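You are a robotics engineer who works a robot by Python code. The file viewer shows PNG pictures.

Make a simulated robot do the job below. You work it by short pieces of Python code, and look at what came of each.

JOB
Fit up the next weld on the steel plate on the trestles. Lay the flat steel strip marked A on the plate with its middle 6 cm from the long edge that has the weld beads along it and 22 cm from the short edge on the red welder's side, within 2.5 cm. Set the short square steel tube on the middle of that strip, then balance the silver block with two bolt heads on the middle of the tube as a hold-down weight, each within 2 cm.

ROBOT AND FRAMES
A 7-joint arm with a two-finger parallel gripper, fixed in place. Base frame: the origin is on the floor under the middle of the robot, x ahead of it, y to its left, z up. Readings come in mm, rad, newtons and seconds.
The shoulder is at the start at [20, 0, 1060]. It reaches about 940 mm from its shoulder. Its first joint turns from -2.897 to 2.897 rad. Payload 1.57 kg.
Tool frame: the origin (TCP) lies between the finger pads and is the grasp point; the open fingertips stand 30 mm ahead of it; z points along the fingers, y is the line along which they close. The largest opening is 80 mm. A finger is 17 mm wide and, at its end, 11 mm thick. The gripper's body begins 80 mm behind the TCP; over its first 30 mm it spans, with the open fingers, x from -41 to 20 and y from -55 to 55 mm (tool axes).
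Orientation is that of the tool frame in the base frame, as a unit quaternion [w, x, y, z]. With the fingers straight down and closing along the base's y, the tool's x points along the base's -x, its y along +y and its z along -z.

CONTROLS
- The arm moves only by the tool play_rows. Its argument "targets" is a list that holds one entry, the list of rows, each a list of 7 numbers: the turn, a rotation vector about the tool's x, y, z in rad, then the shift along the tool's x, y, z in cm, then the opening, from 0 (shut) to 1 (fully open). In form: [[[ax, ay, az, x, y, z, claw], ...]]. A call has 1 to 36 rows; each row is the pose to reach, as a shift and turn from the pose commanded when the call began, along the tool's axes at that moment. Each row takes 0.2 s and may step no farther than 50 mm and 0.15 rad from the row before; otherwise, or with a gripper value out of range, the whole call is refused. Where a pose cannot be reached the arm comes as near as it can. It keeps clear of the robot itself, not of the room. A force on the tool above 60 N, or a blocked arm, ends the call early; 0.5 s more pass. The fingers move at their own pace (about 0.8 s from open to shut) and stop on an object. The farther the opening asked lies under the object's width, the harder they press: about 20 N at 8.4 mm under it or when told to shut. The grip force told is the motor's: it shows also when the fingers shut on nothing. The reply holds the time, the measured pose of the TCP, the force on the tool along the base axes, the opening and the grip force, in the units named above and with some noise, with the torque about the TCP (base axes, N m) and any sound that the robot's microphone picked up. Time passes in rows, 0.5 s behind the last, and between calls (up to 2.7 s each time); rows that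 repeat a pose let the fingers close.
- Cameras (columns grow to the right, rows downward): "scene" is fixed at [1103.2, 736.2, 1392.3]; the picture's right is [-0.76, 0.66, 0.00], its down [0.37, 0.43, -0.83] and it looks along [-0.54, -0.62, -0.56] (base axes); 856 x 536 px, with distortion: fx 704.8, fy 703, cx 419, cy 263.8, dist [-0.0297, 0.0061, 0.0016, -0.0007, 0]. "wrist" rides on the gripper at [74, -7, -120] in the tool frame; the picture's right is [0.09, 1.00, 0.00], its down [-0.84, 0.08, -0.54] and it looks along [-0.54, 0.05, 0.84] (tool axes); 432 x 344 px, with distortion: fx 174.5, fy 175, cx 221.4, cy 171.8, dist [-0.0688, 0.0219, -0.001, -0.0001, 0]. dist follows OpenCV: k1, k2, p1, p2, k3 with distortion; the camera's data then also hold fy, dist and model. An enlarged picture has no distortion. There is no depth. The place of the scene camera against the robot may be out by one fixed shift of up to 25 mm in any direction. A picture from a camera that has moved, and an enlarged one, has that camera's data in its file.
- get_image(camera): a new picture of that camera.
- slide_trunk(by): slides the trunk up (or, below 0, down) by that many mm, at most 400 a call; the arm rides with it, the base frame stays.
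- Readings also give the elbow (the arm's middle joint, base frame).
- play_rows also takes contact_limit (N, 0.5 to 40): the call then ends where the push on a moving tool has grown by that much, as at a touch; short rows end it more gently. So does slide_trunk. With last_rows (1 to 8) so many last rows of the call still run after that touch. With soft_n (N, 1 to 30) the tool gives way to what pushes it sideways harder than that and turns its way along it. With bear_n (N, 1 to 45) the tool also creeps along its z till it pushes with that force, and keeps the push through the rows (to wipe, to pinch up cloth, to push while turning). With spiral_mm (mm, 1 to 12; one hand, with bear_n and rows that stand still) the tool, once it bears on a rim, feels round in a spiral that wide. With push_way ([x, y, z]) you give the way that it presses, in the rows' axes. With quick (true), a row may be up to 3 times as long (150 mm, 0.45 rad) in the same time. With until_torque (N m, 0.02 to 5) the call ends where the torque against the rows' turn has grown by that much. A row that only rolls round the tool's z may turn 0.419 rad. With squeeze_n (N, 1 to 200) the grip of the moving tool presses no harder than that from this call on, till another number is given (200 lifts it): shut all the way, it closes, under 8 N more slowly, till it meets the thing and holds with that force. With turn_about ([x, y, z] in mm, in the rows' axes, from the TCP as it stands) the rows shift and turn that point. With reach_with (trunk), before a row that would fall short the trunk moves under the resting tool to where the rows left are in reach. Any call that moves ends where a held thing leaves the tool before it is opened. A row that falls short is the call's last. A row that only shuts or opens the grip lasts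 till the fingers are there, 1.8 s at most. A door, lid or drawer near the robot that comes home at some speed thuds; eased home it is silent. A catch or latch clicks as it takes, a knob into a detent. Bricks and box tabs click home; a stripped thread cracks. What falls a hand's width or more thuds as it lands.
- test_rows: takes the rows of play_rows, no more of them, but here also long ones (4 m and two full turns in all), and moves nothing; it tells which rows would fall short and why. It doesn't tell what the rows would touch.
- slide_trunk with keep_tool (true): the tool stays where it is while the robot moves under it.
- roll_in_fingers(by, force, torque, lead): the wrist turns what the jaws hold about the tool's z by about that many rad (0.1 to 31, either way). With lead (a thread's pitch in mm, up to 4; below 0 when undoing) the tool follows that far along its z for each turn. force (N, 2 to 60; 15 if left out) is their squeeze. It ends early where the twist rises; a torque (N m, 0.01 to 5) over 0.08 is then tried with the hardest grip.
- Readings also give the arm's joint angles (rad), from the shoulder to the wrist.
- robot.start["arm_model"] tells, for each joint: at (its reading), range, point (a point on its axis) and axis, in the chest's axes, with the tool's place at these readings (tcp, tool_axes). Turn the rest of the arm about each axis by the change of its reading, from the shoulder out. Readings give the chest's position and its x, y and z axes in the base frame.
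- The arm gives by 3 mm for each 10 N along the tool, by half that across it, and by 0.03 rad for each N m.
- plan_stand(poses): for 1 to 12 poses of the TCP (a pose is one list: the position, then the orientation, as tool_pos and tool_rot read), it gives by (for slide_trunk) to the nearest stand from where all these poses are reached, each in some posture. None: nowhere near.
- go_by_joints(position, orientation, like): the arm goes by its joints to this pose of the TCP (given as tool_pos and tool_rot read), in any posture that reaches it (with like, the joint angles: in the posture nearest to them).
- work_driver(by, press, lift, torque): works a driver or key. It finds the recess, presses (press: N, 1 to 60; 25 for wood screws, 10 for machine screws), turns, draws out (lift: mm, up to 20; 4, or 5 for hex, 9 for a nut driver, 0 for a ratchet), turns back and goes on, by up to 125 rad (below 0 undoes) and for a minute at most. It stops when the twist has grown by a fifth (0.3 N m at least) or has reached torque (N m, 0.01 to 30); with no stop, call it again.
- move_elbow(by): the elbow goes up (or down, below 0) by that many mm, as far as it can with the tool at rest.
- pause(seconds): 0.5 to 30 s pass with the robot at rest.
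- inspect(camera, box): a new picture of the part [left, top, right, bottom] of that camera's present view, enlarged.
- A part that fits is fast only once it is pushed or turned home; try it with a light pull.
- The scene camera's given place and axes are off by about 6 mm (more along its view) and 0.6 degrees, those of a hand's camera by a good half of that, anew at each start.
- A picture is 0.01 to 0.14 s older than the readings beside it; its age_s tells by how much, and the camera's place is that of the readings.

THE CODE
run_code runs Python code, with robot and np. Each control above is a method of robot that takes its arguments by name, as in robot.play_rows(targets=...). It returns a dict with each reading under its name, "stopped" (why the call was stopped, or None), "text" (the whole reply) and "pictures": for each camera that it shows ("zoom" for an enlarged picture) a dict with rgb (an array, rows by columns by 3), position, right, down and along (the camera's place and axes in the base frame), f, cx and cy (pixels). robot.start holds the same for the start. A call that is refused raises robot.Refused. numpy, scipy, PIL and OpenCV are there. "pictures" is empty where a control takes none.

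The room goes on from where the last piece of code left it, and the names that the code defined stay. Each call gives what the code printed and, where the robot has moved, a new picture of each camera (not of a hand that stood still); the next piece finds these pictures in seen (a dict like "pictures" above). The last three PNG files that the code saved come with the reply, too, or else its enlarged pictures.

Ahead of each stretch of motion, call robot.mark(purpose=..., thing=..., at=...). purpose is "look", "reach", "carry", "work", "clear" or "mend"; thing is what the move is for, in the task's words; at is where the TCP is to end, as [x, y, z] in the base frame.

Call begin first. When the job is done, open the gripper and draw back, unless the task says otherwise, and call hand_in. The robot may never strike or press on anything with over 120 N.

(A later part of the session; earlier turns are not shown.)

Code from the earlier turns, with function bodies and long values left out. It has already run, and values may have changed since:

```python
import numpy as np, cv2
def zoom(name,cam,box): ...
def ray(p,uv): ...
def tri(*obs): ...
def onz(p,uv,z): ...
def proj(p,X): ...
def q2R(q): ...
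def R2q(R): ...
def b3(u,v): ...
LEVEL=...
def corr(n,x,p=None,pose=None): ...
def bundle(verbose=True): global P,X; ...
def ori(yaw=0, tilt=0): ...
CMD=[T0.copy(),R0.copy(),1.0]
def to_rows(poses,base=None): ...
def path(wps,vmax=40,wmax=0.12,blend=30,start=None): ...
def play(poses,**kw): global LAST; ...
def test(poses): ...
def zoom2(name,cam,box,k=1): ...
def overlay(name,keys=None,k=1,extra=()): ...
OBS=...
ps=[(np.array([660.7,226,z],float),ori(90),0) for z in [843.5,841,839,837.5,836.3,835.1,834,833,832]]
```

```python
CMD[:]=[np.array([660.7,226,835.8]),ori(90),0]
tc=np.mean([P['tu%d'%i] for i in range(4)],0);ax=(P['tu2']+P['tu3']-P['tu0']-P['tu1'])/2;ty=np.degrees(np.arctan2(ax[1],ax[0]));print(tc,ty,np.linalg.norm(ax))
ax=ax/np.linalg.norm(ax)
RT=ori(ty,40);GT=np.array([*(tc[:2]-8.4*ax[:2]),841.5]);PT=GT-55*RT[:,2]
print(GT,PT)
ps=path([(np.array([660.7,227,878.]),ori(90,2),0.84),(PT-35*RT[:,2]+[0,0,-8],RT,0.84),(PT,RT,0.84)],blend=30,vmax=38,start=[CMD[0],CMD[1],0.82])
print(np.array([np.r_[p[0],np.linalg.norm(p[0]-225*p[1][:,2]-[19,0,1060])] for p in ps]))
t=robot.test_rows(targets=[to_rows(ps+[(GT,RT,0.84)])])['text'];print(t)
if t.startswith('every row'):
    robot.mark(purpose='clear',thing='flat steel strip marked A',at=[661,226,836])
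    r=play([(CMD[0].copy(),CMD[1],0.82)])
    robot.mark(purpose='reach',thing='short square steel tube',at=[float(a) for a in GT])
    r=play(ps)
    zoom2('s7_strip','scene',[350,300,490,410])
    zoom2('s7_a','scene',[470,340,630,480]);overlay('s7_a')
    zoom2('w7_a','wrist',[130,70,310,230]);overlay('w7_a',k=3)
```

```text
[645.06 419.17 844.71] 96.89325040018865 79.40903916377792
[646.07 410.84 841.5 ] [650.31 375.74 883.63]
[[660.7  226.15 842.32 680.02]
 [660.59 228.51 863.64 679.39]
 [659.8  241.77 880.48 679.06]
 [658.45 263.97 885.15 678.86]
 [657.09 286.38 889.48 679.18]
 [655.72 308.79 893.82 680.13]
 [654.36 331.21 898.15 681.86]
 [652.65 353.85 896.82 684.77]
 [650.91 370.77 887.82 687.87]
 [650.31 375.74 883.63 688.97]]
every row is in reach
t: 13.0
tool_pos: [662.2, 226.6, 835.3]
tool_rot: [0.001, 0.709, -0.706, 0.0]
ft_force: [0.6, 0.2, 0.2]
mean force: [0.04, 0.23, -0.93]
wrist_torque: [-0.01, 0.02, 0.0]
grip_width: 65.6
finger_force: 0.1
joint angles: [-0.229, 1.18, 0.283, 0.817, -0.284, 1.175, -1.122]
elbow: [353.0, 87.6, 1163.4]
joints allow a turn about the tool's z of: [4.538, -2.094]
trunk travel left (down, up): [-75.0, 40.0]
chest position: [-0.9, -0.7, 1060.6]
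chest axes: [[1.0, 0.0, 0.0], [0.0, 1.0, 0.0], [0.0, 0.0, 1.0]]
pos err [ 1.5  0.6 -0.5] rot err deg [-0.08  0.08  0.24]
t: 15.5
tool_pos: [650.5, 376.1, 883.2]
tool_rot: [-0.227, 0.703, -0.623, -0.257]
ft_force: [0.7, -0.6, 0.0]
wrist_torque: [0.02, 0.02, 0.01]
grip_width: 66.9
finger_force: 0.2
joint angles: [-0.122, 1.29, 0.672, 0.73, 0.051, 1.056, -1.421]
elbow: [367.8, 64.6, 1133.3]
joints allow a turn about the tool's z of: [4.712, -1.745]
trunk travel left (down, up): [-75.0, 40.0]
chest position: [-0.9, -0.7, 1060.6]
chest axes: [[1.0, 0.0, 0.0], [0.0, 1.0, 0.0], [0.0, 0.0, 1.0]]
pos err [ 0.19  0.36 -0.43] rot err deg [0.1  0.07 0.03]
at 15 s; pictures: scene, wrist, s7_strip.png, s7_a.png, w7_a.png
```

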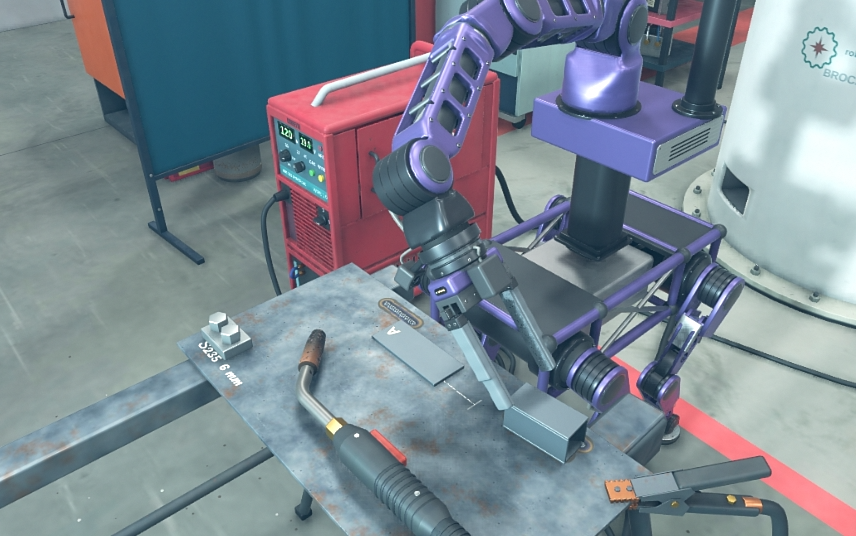

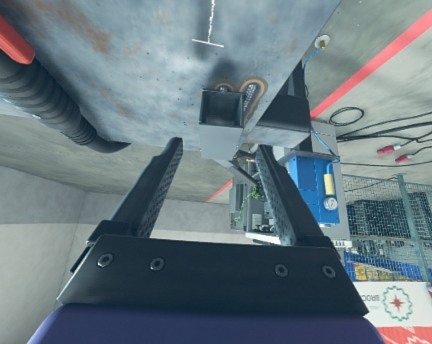

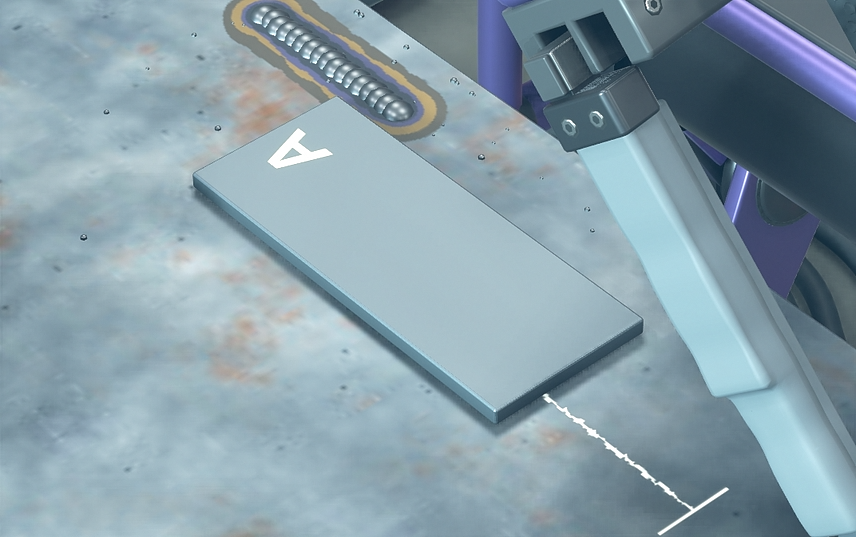

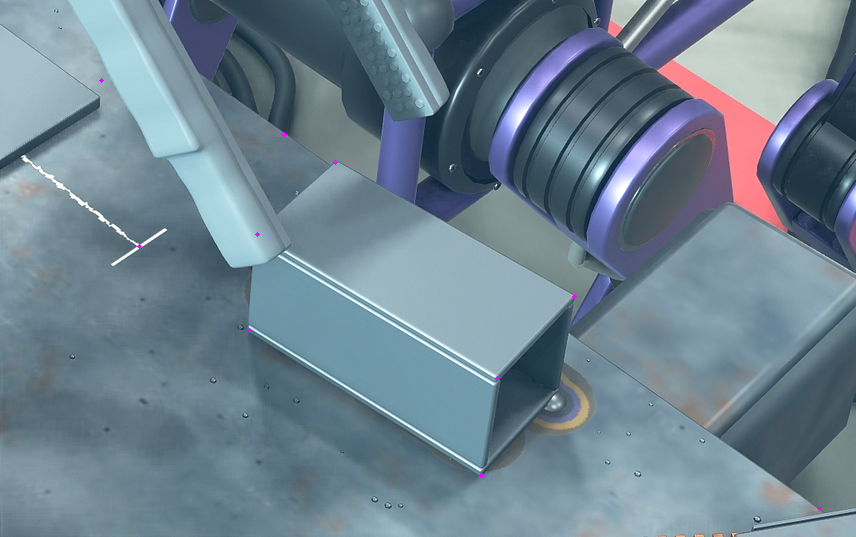

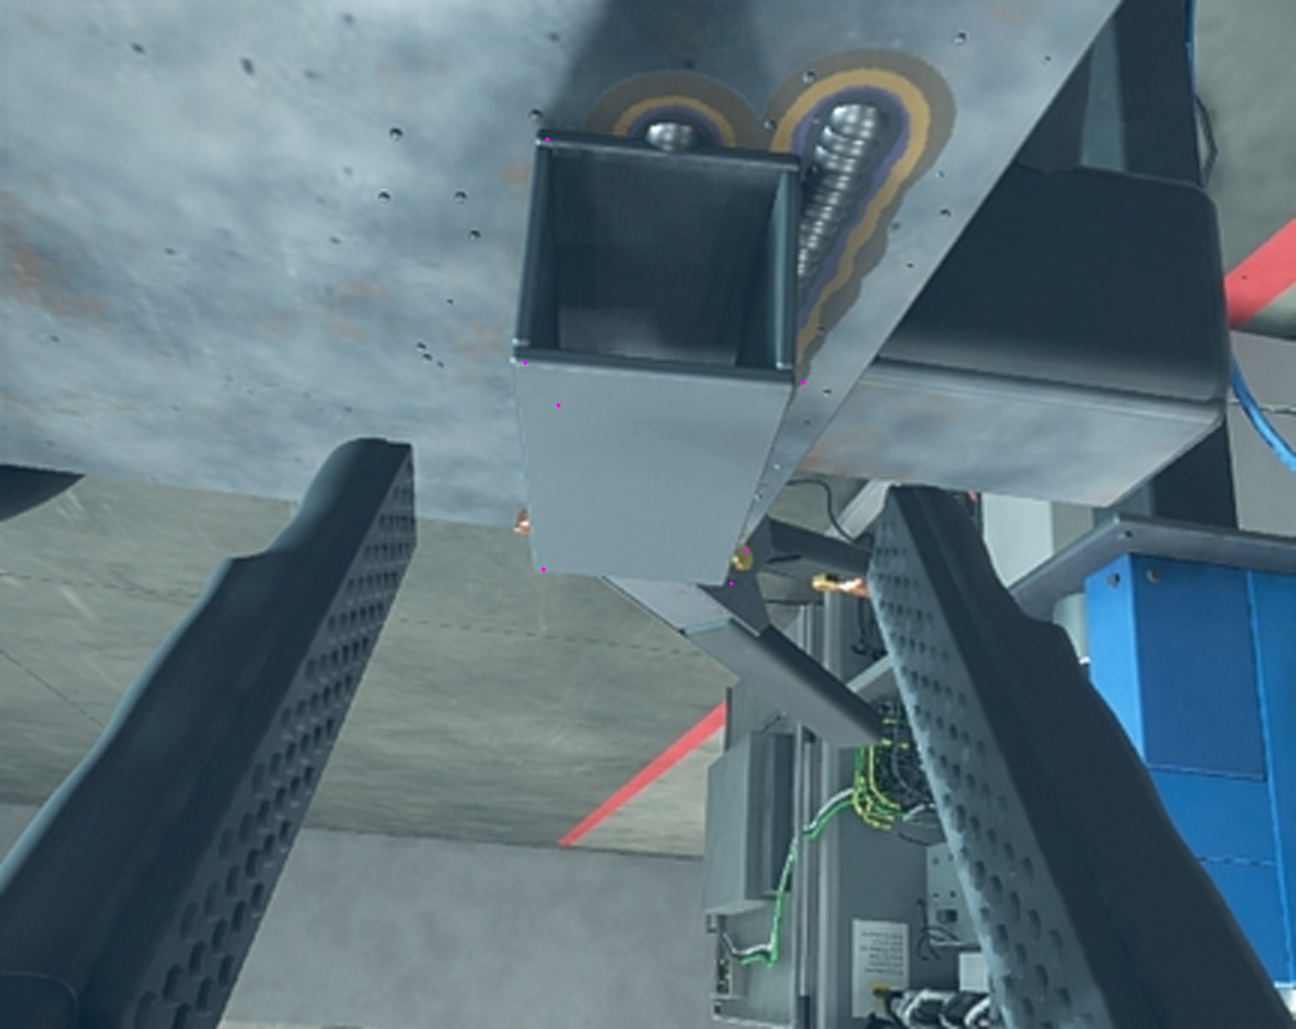

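```python
OBS+=[('tu1','w7_a',b3(513,360)),('tu0','w7_a',b3(795,383)),('tu2','w7_a',b3(534,571)),('tu3','w7_a',b3(725,585)),('tu1b','w7_a',b3(538,130)),
('A0','s7_strip',(192,174)),('A1','s7_strip',(336,96)),('A2','s7_strip',(643,319)),('A3','s7_strip',(496,412))]
LEVEL['strip']+=['A0','A1','A2','A3']
bundle(False)
AC=np.mean([P['A%d'%i] for i in range(4)],0);print('strip',AC,[P['A%d'%i] for i in range(4)],P['plate0'],P['edge4'])
tc=np.mean([P['tu%d'%i] for i in range(4)],0);ax=(P['tu2']+P['tu3']-P['tu0']-P['tu1'])/2;print(tc,np.degrees(np.arctan2(ax[1],ax[0])),np.linalg.norm(ax),X)
ax=ax/np.linalg.norm(ax)
G2=np.array([*(tc[:2]-8.4*ax[:2]),841.5]);print(G2-GT)
assert np.linalg.norm(G2-GT)<4
GT=G2
robot.mark(purpose='reach',thing='short square steel tube',at=[float(a) for a in GT])
ps=path([(GT,RT,0.72)],vmax=18)
r=play(ps)
zoom2('s8_a','scene',[470,340,630,480])
zoom2('w8_a','wrist',[130,70,310,230],k=3)
```

```text
tu0 w_right [ 1.9  -0.18]
tu1b w_right [-1.97 -0.36]
chalk2 w5_a [-1.57  0.63]
strip [661.66 225.75 810.14] [array([686.66, 166.11, 810.14]), array([637.12, 165.79, 810.14]), array([636.58, 285.3 , 810.14]), array([686.27, 285.81, 810.14])] [600.39   5.87 805.35] [600.3  220.39 805.49]
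[646.34 419.63 844.72] 96.71672113652315 79.53662713241063 [-9.26  1.6  -2.57 -0.01 -0.    0.   -2.41  3.26  4.74  0.   -0.01  0.
 -0.37  0.94 -0.13]
[1.25 0.46 0.  ]
t: 17.3
tool_pos: [645.7, 411.7, 842.1]
tool_rot: [-0.226, 0.703, -0.623, -0.257]
ft_force: [0.9, 0.0, -0.6]
wrist_torque: [0.01, 0.01, 0.02]
grip_width: 58.1
finger_force: 0.0
joint angles: [-0.218, 1.405, 0.66, 0.588, 0.042, 1.051, -1.414]
elbow: [370.2, 98.6, 1090.4]
joints allow a turn about the tool's z of: [4.538, -1.745]
trunk travel left (down, up): [-75.0, 40.0]
chest position: [-0.9, -0.7, 1060.6]
chest axes: [[1.0, 0.0, 0.0], [0.0, 1.0, 0.0], [0.0, 0.0, 1.0]]
pos err [-1.62  0.41  0.6 ] rot err deg [0.02 0.14 0.06]
at 17 s; pictures: scene, wrist, s8_a.png, w8_a.png
```

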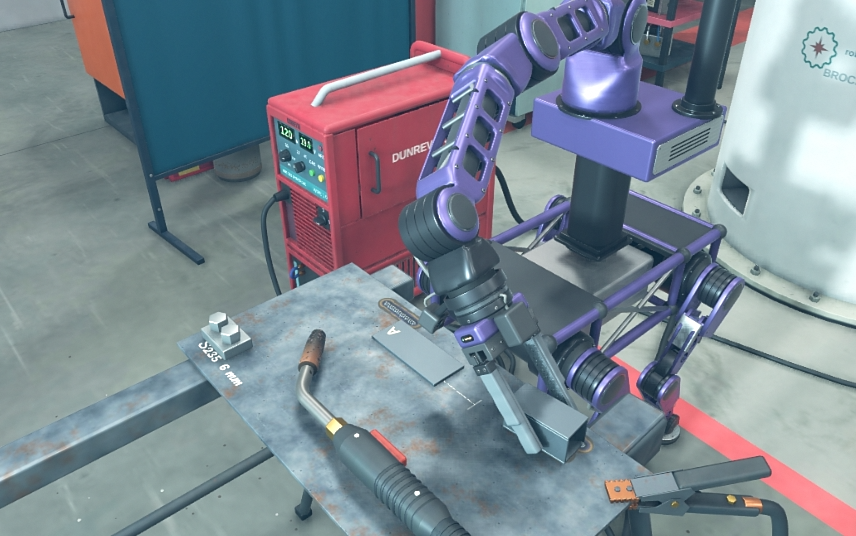

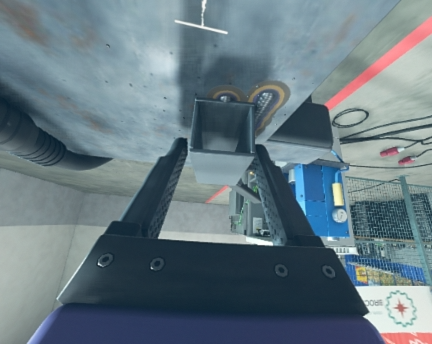

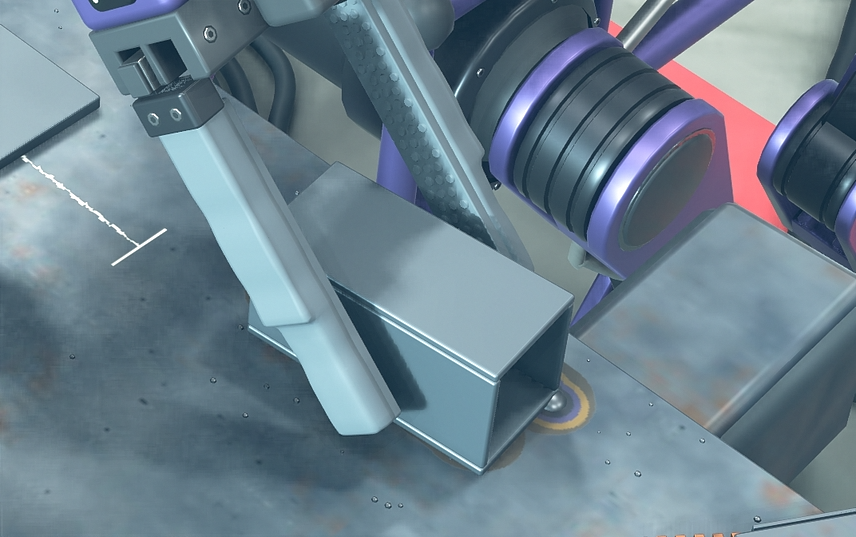

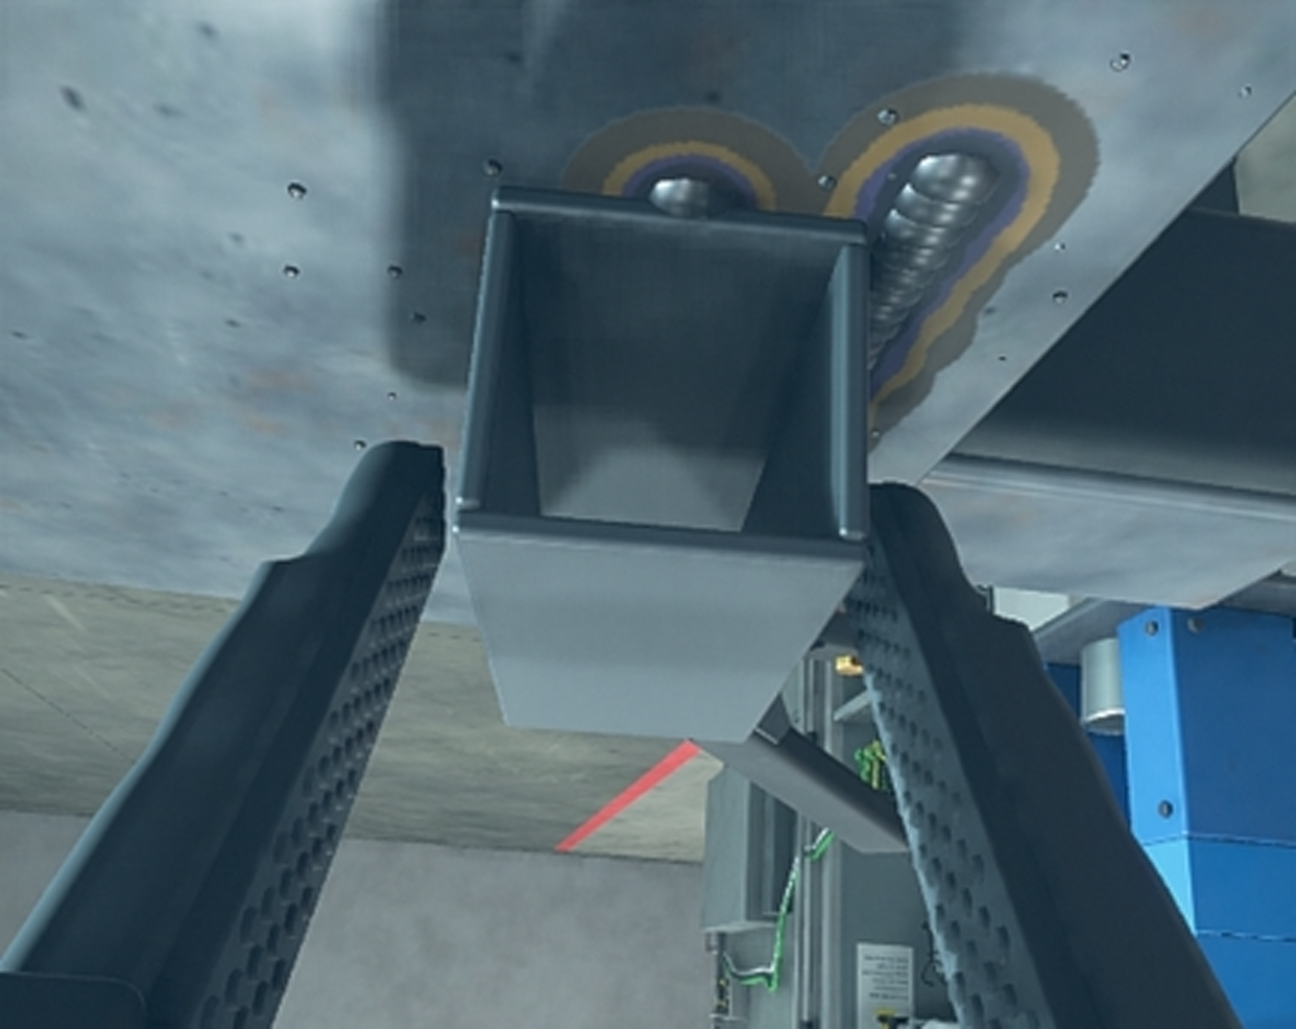

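```python
r=play([(GT,RT,0.0)])
zoom2('w9_a','wrist',[130,70,310,230],k=3)
assert 35<r['grip_width']<42 and r['finger_force']>15
RP=ori(90.1,40);DT=np.array([661.3,225.8-8.4,846.5])
ps=path([(GT+[0,-2,45],RT,0),(DT+[0,3,42],RP,0),(DT+[0,0,10],RP,0)],blend=26,vmax=30)
t=robot.test_rows(targets=[to_rows(ps)])['text'];print(len(ps),t)
assert t.startswith('every row')
robot.mark(purpose='carry',thing='short square steel tube',at=[float(a) for a in DT])
r=play(ps)
zoom2('s10_a','scene',[350,280,490,400])
zoom2('w10_a','wrist',[130,70,310,230],k=3)
```

```text
t: 18.2
tool_pos: [645.6, 411.7, 842.1]
tool_rot: [-0.226, 0.704, -0.622, -0.257]
ft_force: [0.1, -0.4, 0.9]
mean force: [-0.17, -0.24, -0.11]
wrist_torque: [-0.02, 0.0, -0.01]
grip_width: 39.7
finger_force: 20.1
joint angles: [-0.218, 1.405, 0.66, 0.592, 0.042, 1.049, -1.414]
elbow: [365.0, 95.7, 1091.7]
joints allow a turn about the tool's z of: [4.538, -1.745]
trunk travel left (down, up): [-75.0, 40.0]
chest position: [-0.9, -0.7, 1060.6]
chest axes: [[1.0, 0.0, 0.0], [0.0, 1.0, 0.0], [0.0, 0.0, 1.0]]
pos err [-1.72  0.41  0.6 ] rot err deg [0.02 0.09 0.22]
12 every row is in reach
t: 21.3
tool_pos: [661.9, 217.3, 855.4]
tool_rot: [-0.242, 0.666, -0.663, -0.242]
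ft_force: [0.8, -0.1, -2.6]
wrist_torque: [0.0, 0.02, 0.02]
grip_width: 39.7
finger_force: 19.6
joint angles: [0.213, 1.196, 0.686, 1.077, 0.084, 0.916, -1.562]
elbow: [363.0, -51.8, 1168.4]
joints allow a turn about the tool's z of: [4.887, -1.745]
trunk travel left (down, up): [-75.0, 40.0]
chest position: [-0.8, -0.7, 1060.6]
chest axes: [[1.0, 0.0, -0.0002], [0.0, 1.0, 0.0], [0.0002, 0.0, 1.0]]
pos err [ 0.6 -0.1 -1.1] rot err deg [ 0.02 -0.08  0.13]
at 21 s; pictures: scene, wrist, w9_a.png, s10_a.png, w10_a.png
```

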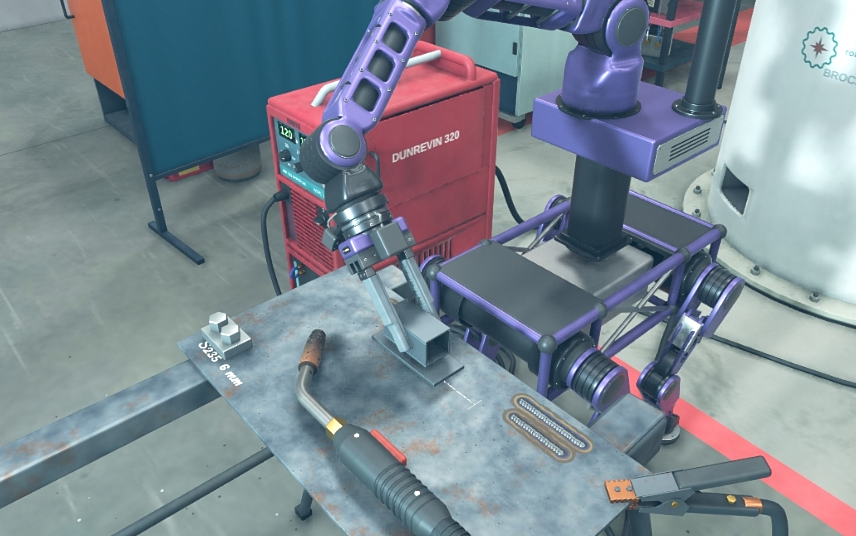

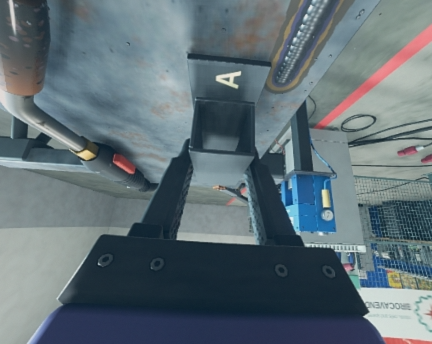

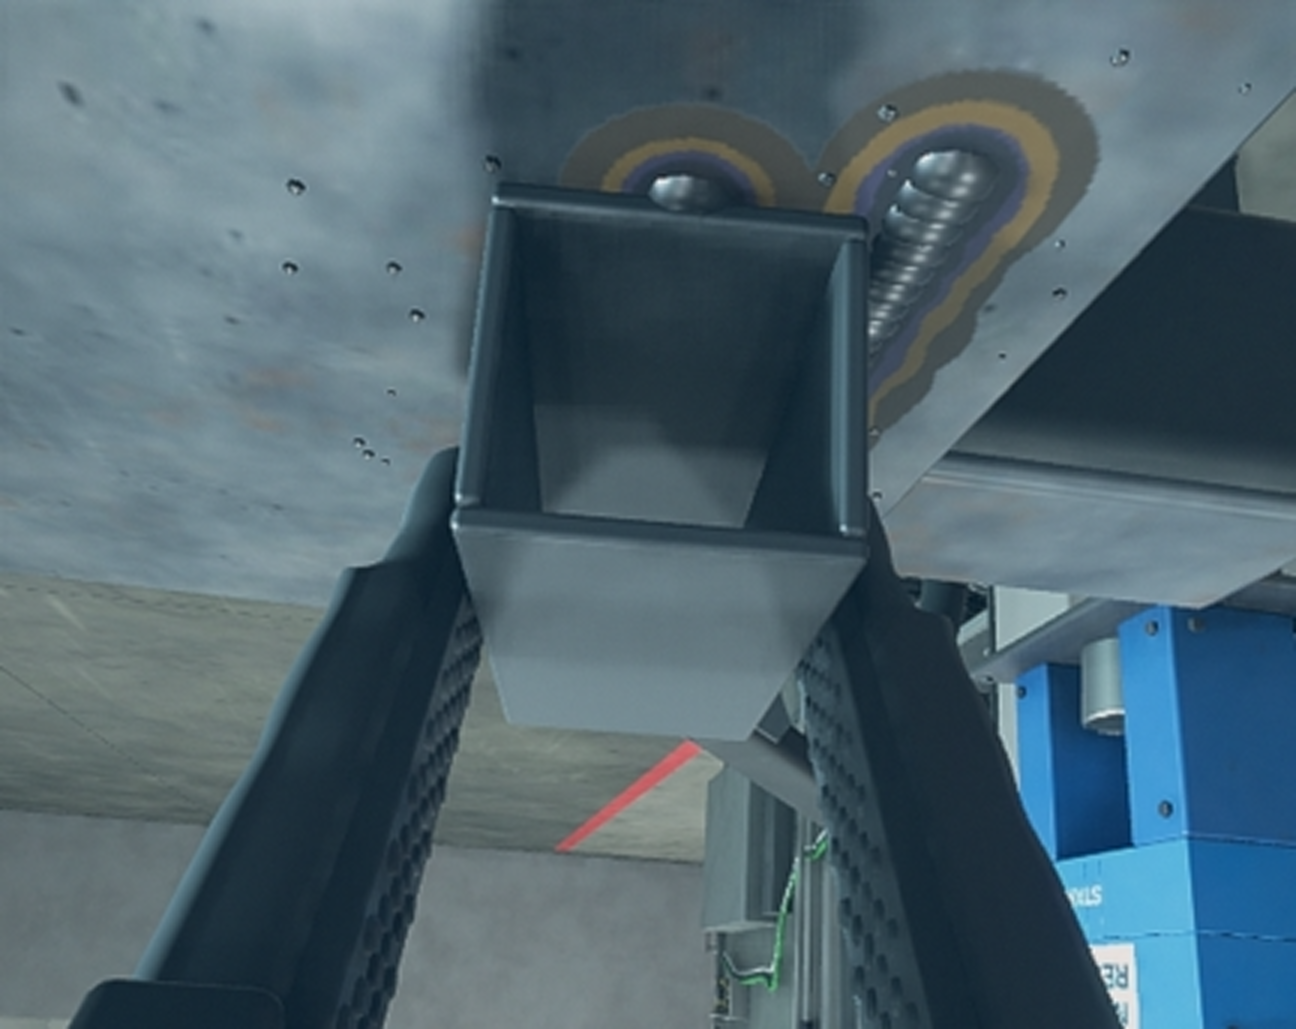

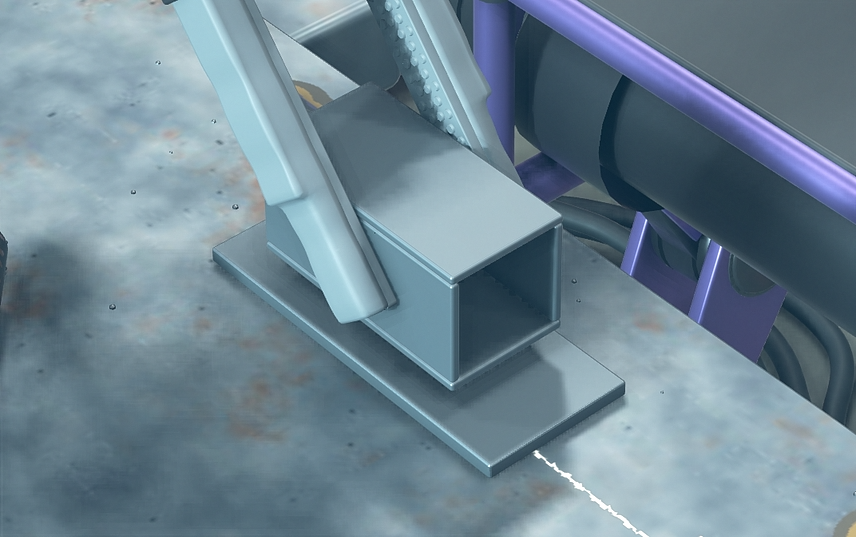

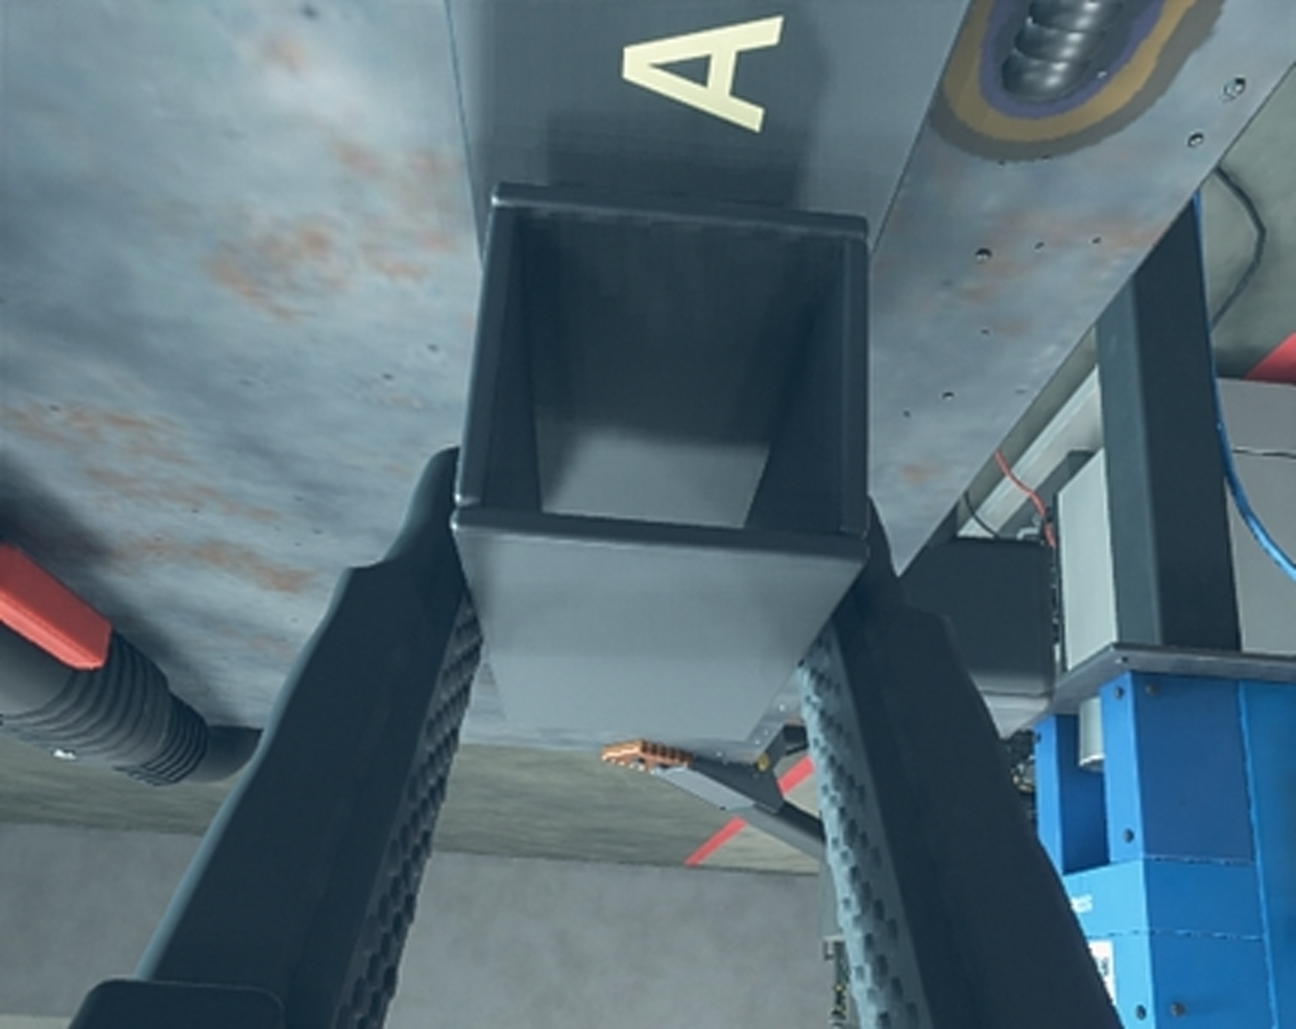

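```python
cs=corr('s10_a',X);cw=corr('w10_a',X)
a=tri((cs,(371,82)),(cw,b3(866,556)));b=tri((cs,(452,282)),(cw,b3(510,722)));c=tri((cs,(562,215)),(cw,b3(750,741)));print(a,b,c)
mid=(a[0]+b[0])/2;print(mid,AC,'gap',mid[2]-39.5-AC[2])
d=np.clip(AC[:2]-mid[:2],-2,2);print(d)
DT[:2]+=d
ps=[(np.array([*(CMD[0][:2]+d*min(1,(i+1)/2)),z]),RP,0) for i,z in enumerate([854,851.5,849.5,848,846.8,845.6,844.4,843.2,842,841])]
r=play(ps,contact_limit=3.5)
zoom2('s11_a','scene',[350,280,490,400])
```

```text
(array([641.47, 184.9 , 858.31]), [0.1, 0.1]) (array([680.98, 265.38, 858.35]), [0.6, 0.6]) (array([641.08, 264.28, 858.71]), [0.6, 0.6])
[661.22 225.14 858.33] [661.66 225.75 810.14] gap 8.685847635650816
[0.44 0.61]
t: 23.3
tool_pos: [661.9, 217.7, 846.0]
tool_rot: [-0.242, 0.666, -0.663, -0.242]
ft_force: [-0.5, 0.0, -3.1]
wrist_torque: [-0.04, 0.02, 0.05]
grip_width: 39.7
finger_force: 20.4
joint angles: [0.211, 1.213, 0.684, 1.072, 0.08, 0.909, -1.571]
elbow: [364.7, -50.3, 1159.3]
joints allow a turn about the tool's z of: [5.061, -1.745]
trunk travel left (down, up): [-75.0, 40.0]
chest position: [-0.7, -0.6, 1060.5]
chest axes: [[1.0, 0.0, -0.0002], [0.0, 1.0, -0.0001], [0.0002, 0.0001, 1.0]]
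stopped in row 8: the force on the tool changed by as much as was asked; the commanded pose now lies on the row's line, as far along as the tool got
pos err [ 0.16 -0.31  5.  ] rot err deg [ 0.02 -0.08  0.13]
at 23 s; pictures: scene, wrist, s11_a.png
```

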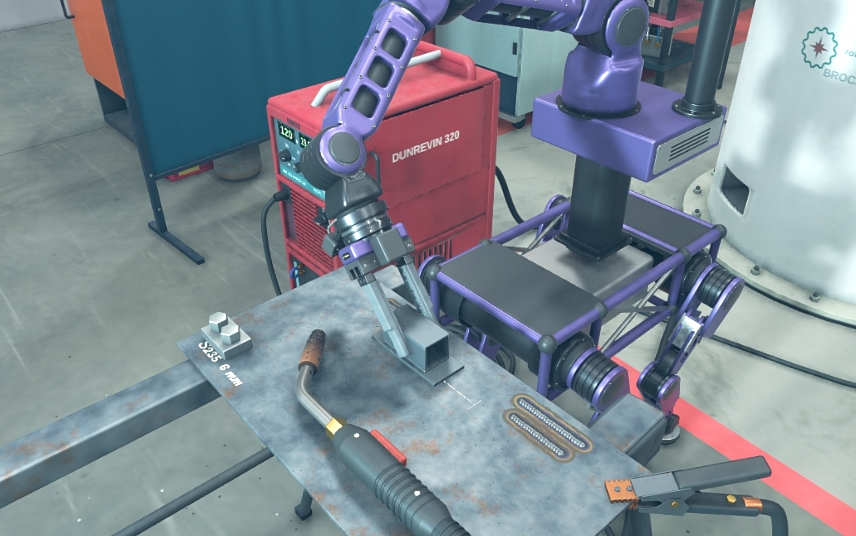

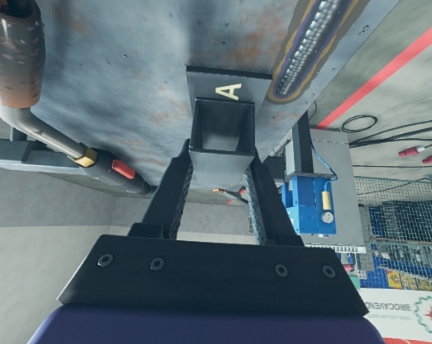

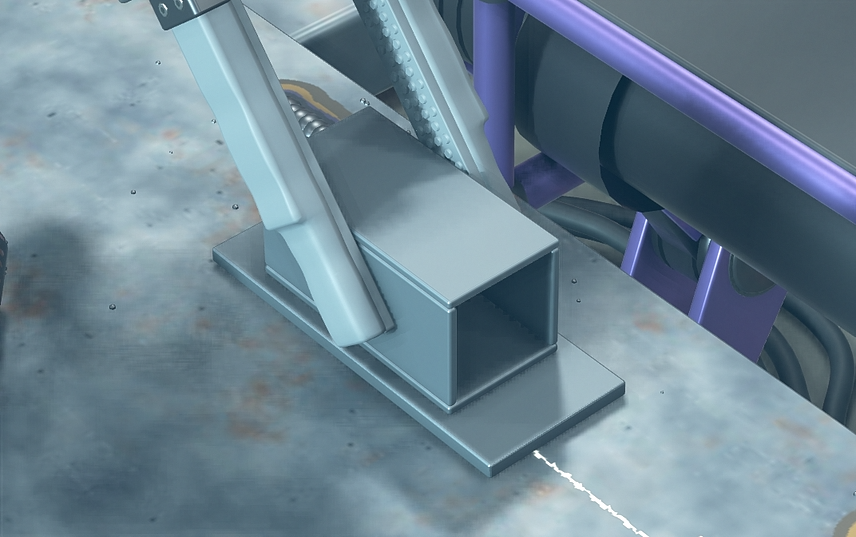

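```python
CMD[:]=[np.array([DT[0],DT[1],846.5]),RP,0]
bc=np.mean([P['bl%d'%i] for i in range(4)],0);print(bc,[P['bl%d'%i] for i in range(4)])
RB=ori(0.4,35);GB=np.array([bc[0]-14.3,bc[1],837.7]);PB=GB-52*RB[:,2]
up=CMD[0]-45*RP[:,2]+[0,0,28]
ps=path([(up,RP,0.85),(PB-34*RB[:,2],RB,1.0),(PB,RB,1.0)],blend=28,vmax=38,wmax=0.135,start=[CMD[0],CMD[1],0.74])
print(np.array([np.r_[p[0],np.linalg.norm(p[0]-225*p[1][:,2]-[19,0,1060]),min((p[0]+p[1]@[8.5,s*45,30])[2] for s in(1,-1))] for p in ps]))
t=robot.test_rows(targets=[to_rows(ps+[(GB,RB,1)])])['text'];print(t)
if t.startswith('every row'):
    robot.mark(purpose='clear',thing='short square steel tube',at=[float(a) for a in CMD[0]])
    r=play([(CMD[0].copy(),CMD[1],0.74)])
    robot.mark(purpose='reach',thing='silver block with two bolt heads',at=[float(a) for a in GB])
    r=play(ps)
    zoom2('s12_t','scene',[350,280,490,400])
    zoom2('s12_a','scene',[170,260,310,380]);overlay('s12_a')
    zoom2('w12_a','wrist',[140,70,300,200]);overlay('w12_a',k=3)
```

```text
[830.28  50.33 820.61] [array([810.99,  19.85, 820.62]), array([810.76,  80.52, 820.71]), array([849.41,  80.84, 820.59]), array([849.95,  20.11, 820.5 ])]
[[661.74 215.3  852.36 647.83 823.92]
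 [661.76 205.28 874.01 646.01 845.57]
 [663.21 190.87 901.01 643.36 872.51]
 [670.03 178.15 908.91 635.89 880.16]
 [678.93 166.34 908.84 626.79 879.8 ]
 [687.83 154.54 908.77 618.6  879.48]
 [696.73 142.74 908.7  611.55 879.2 ]
 [705.63 130.93 908.63 605.91 878.96]
 [714.53 119.13 908.56 601.9  878.77]
 [723.43 107.32 908.49 599.76 878.64]
 [732.32  95.52 908.42 599.7  878.55]
 [741.22  83.72 908.35 601.88 878.52]
 [750.12  71.91 908.28 606.43 878.53]
 [759.02  60.11 908.21 613.43 878.6 ]
 [770.65  51.8  900.54 624.83 871.06]
 [782.45  50.1  885.59 636.38 856.14]
 [786.15  50.12 880.3  640.01 850.85]]
every row is in reach
t: 23.9
tool_pos: [662.0, 217.8, 846.2]
tool_rot: [-0.242, 0.666, -0.663, -0.242]
ft_force: [-0.5, -0.7, -0.5]
mean force: [0.0, -0.08, -1.14]
wrist_torque: [-0.03, 0.02, -0.03]
grip_width: 58.9
finger_force: 0.0
joint angles: [0.211, 1.213, 0.684, 1.07, 0.08, 0.909, -1.571]
elbow: [364.7, -50.3, 1159.3]
joints allow a turn about the tool's z of: [5.061, -1.745]
trunk travel left (down, up): [-75.0, 40.0]
chest position: [-0.9, -0.7, 1060.6]
chest axes: [[1.0, 0.0, 0.0], [0.0, 1.0, 0.0], [0.0, 0.0, 1.0]]
pos err [ 0.26 -0.21 -0.3 ] rot err deg [ 0.02 -0.08  0.13]
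t: 27.8
tool_pos: [784.8, 49.6, 882.0]
tool_rot: [0.301, -0.003, 0.954, -0.001]
ft_force: [-0.1, -0.1, -0.2]
wrist_torque: [0.0, 0.02, 0.0]
grip_width: 78.3
finger_force: 0.0
joint angles: [-0.195, 1.016, -0.223, 1.133, 0.29, 0.407, -0.103]
elbow: [336.2, 55.7, 1218.8]
joints allow a turn about the tool's z of: [3.491, -3.665]
trunk travel left (down, up): [-75.0, 40.0]
chest position: [-1.0, -0.7, 1060.6]
chest axes: [[1.0, 0.0, 0.0001], [0.0, 1.0, 0.0], [-0.0001, 0.0, 1.0]]
pos err [-1.35 -0.52  1.7 ] rot err deg [-0.21 -0.02 -0.11]
at 28 s; pictures: scene, wrist, s12_t.png, s12_a.png, w12_a.png
```

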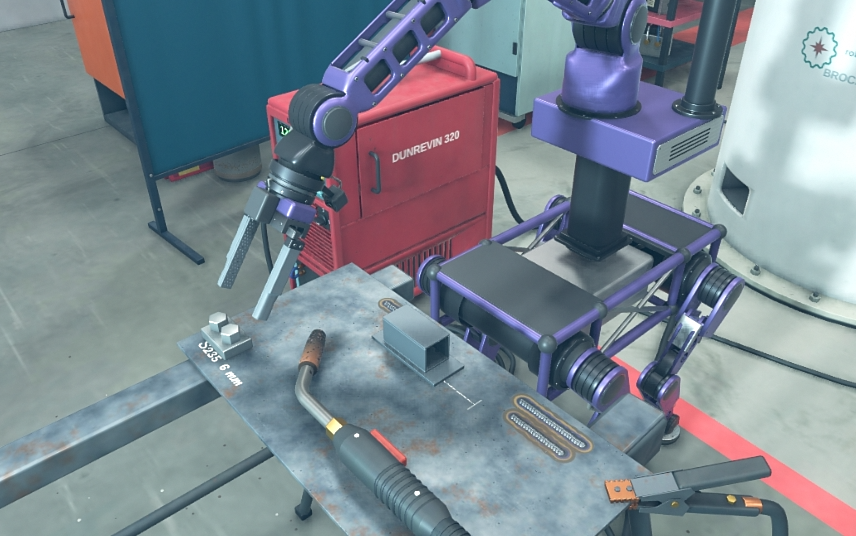

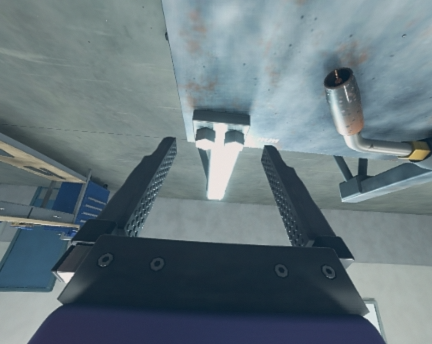

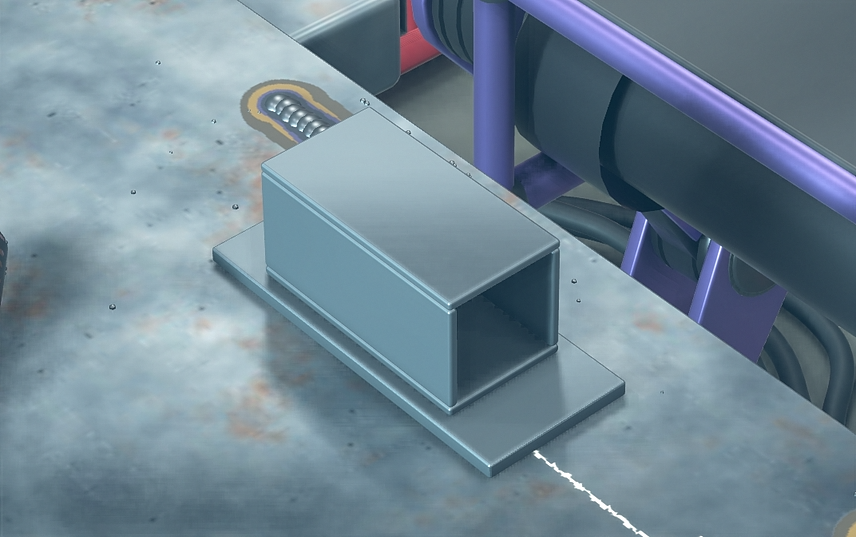

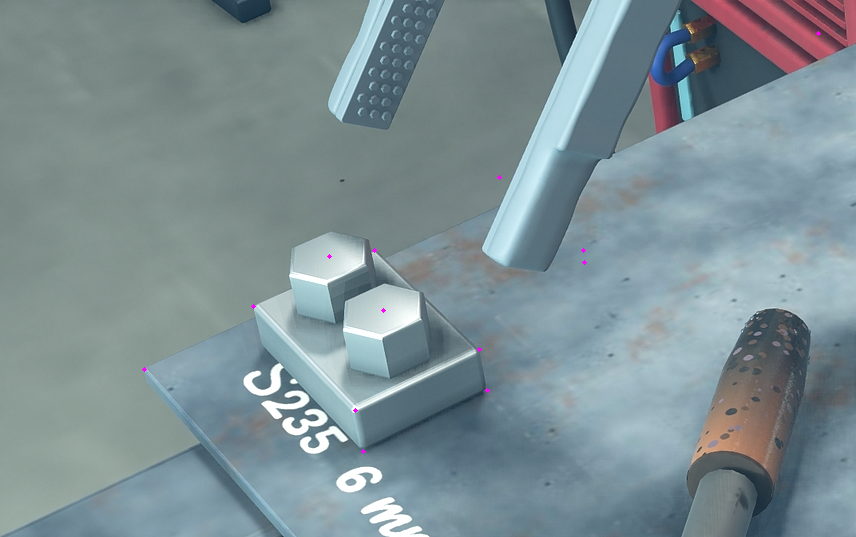

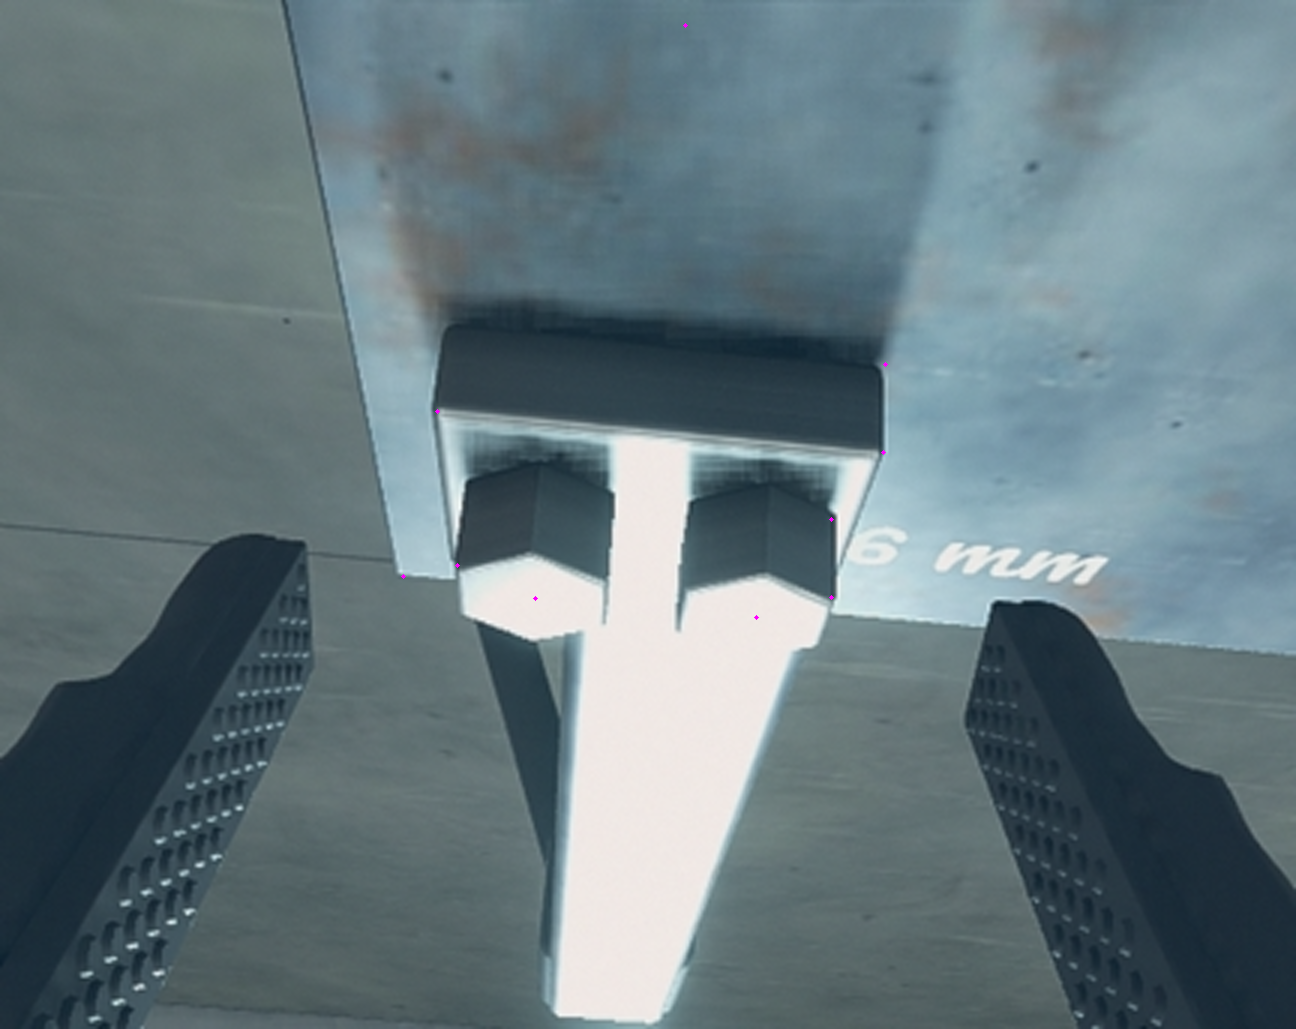

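```python
GB2=GB+[0.8,0.2,-0.6]
ps=path([(GB2,RB,0.95)],vmax=16)
r=play(ps)
zoom2('s13_a','scene',[180,280,300,375])
zoom2('w13_a','wrist',[140,80,300,200],k=3)
cs=corr('s12_t',X)
tt=[onz(cs,uv,849.5) for uv in [(262,163),(370,107),(559,240),(449,307)]];print(tt,np.mean(tt,0));TC=np.mean(tt,0)
```

```text
t: 29.3
tool_pos: [817.1, 50.8, 837.8]
tool_rot: [0.301, -0.003, 0.954, -0.001]
ft_force: [0.3, -0.5, 0.1]
wrist_torque: [-0.03, 0.01, -0.02]
grip_width: 78.3
finger_force: 0.2
joint angles: [-0.175, 1.192, -0.23, 0.904, 0.29, 0.457, -0.073]
elbow: [361.1, 52.4, 1159.0]
joints allow a turn about the tool's z of: [3.491, -3.491]
trunk travel left (down, up): [-75.0, 40.0]
chest position: [-0.9, -0.7, 1060.6]
chest axes: [[1.0, 0.0, 0.0], [0.0, 1.0, 0.0], [0.0, 0.0, 1.0]]
pos err [0.32 0.27 0.7 ] rot err deg [-0.21 -0.02 -0.11]
[array([681.01, 184.57, 849.5 ]), array([641.93, 184.7 , 849.5 ]), array([641.85, 263.63, 849.5 ]), array([682.1 , 264.71, 849.5 ])] [661.72 224.4  849.5 ]
at 29 s; pictures: scene, wrist, s13_a.png, w13_a.png
```

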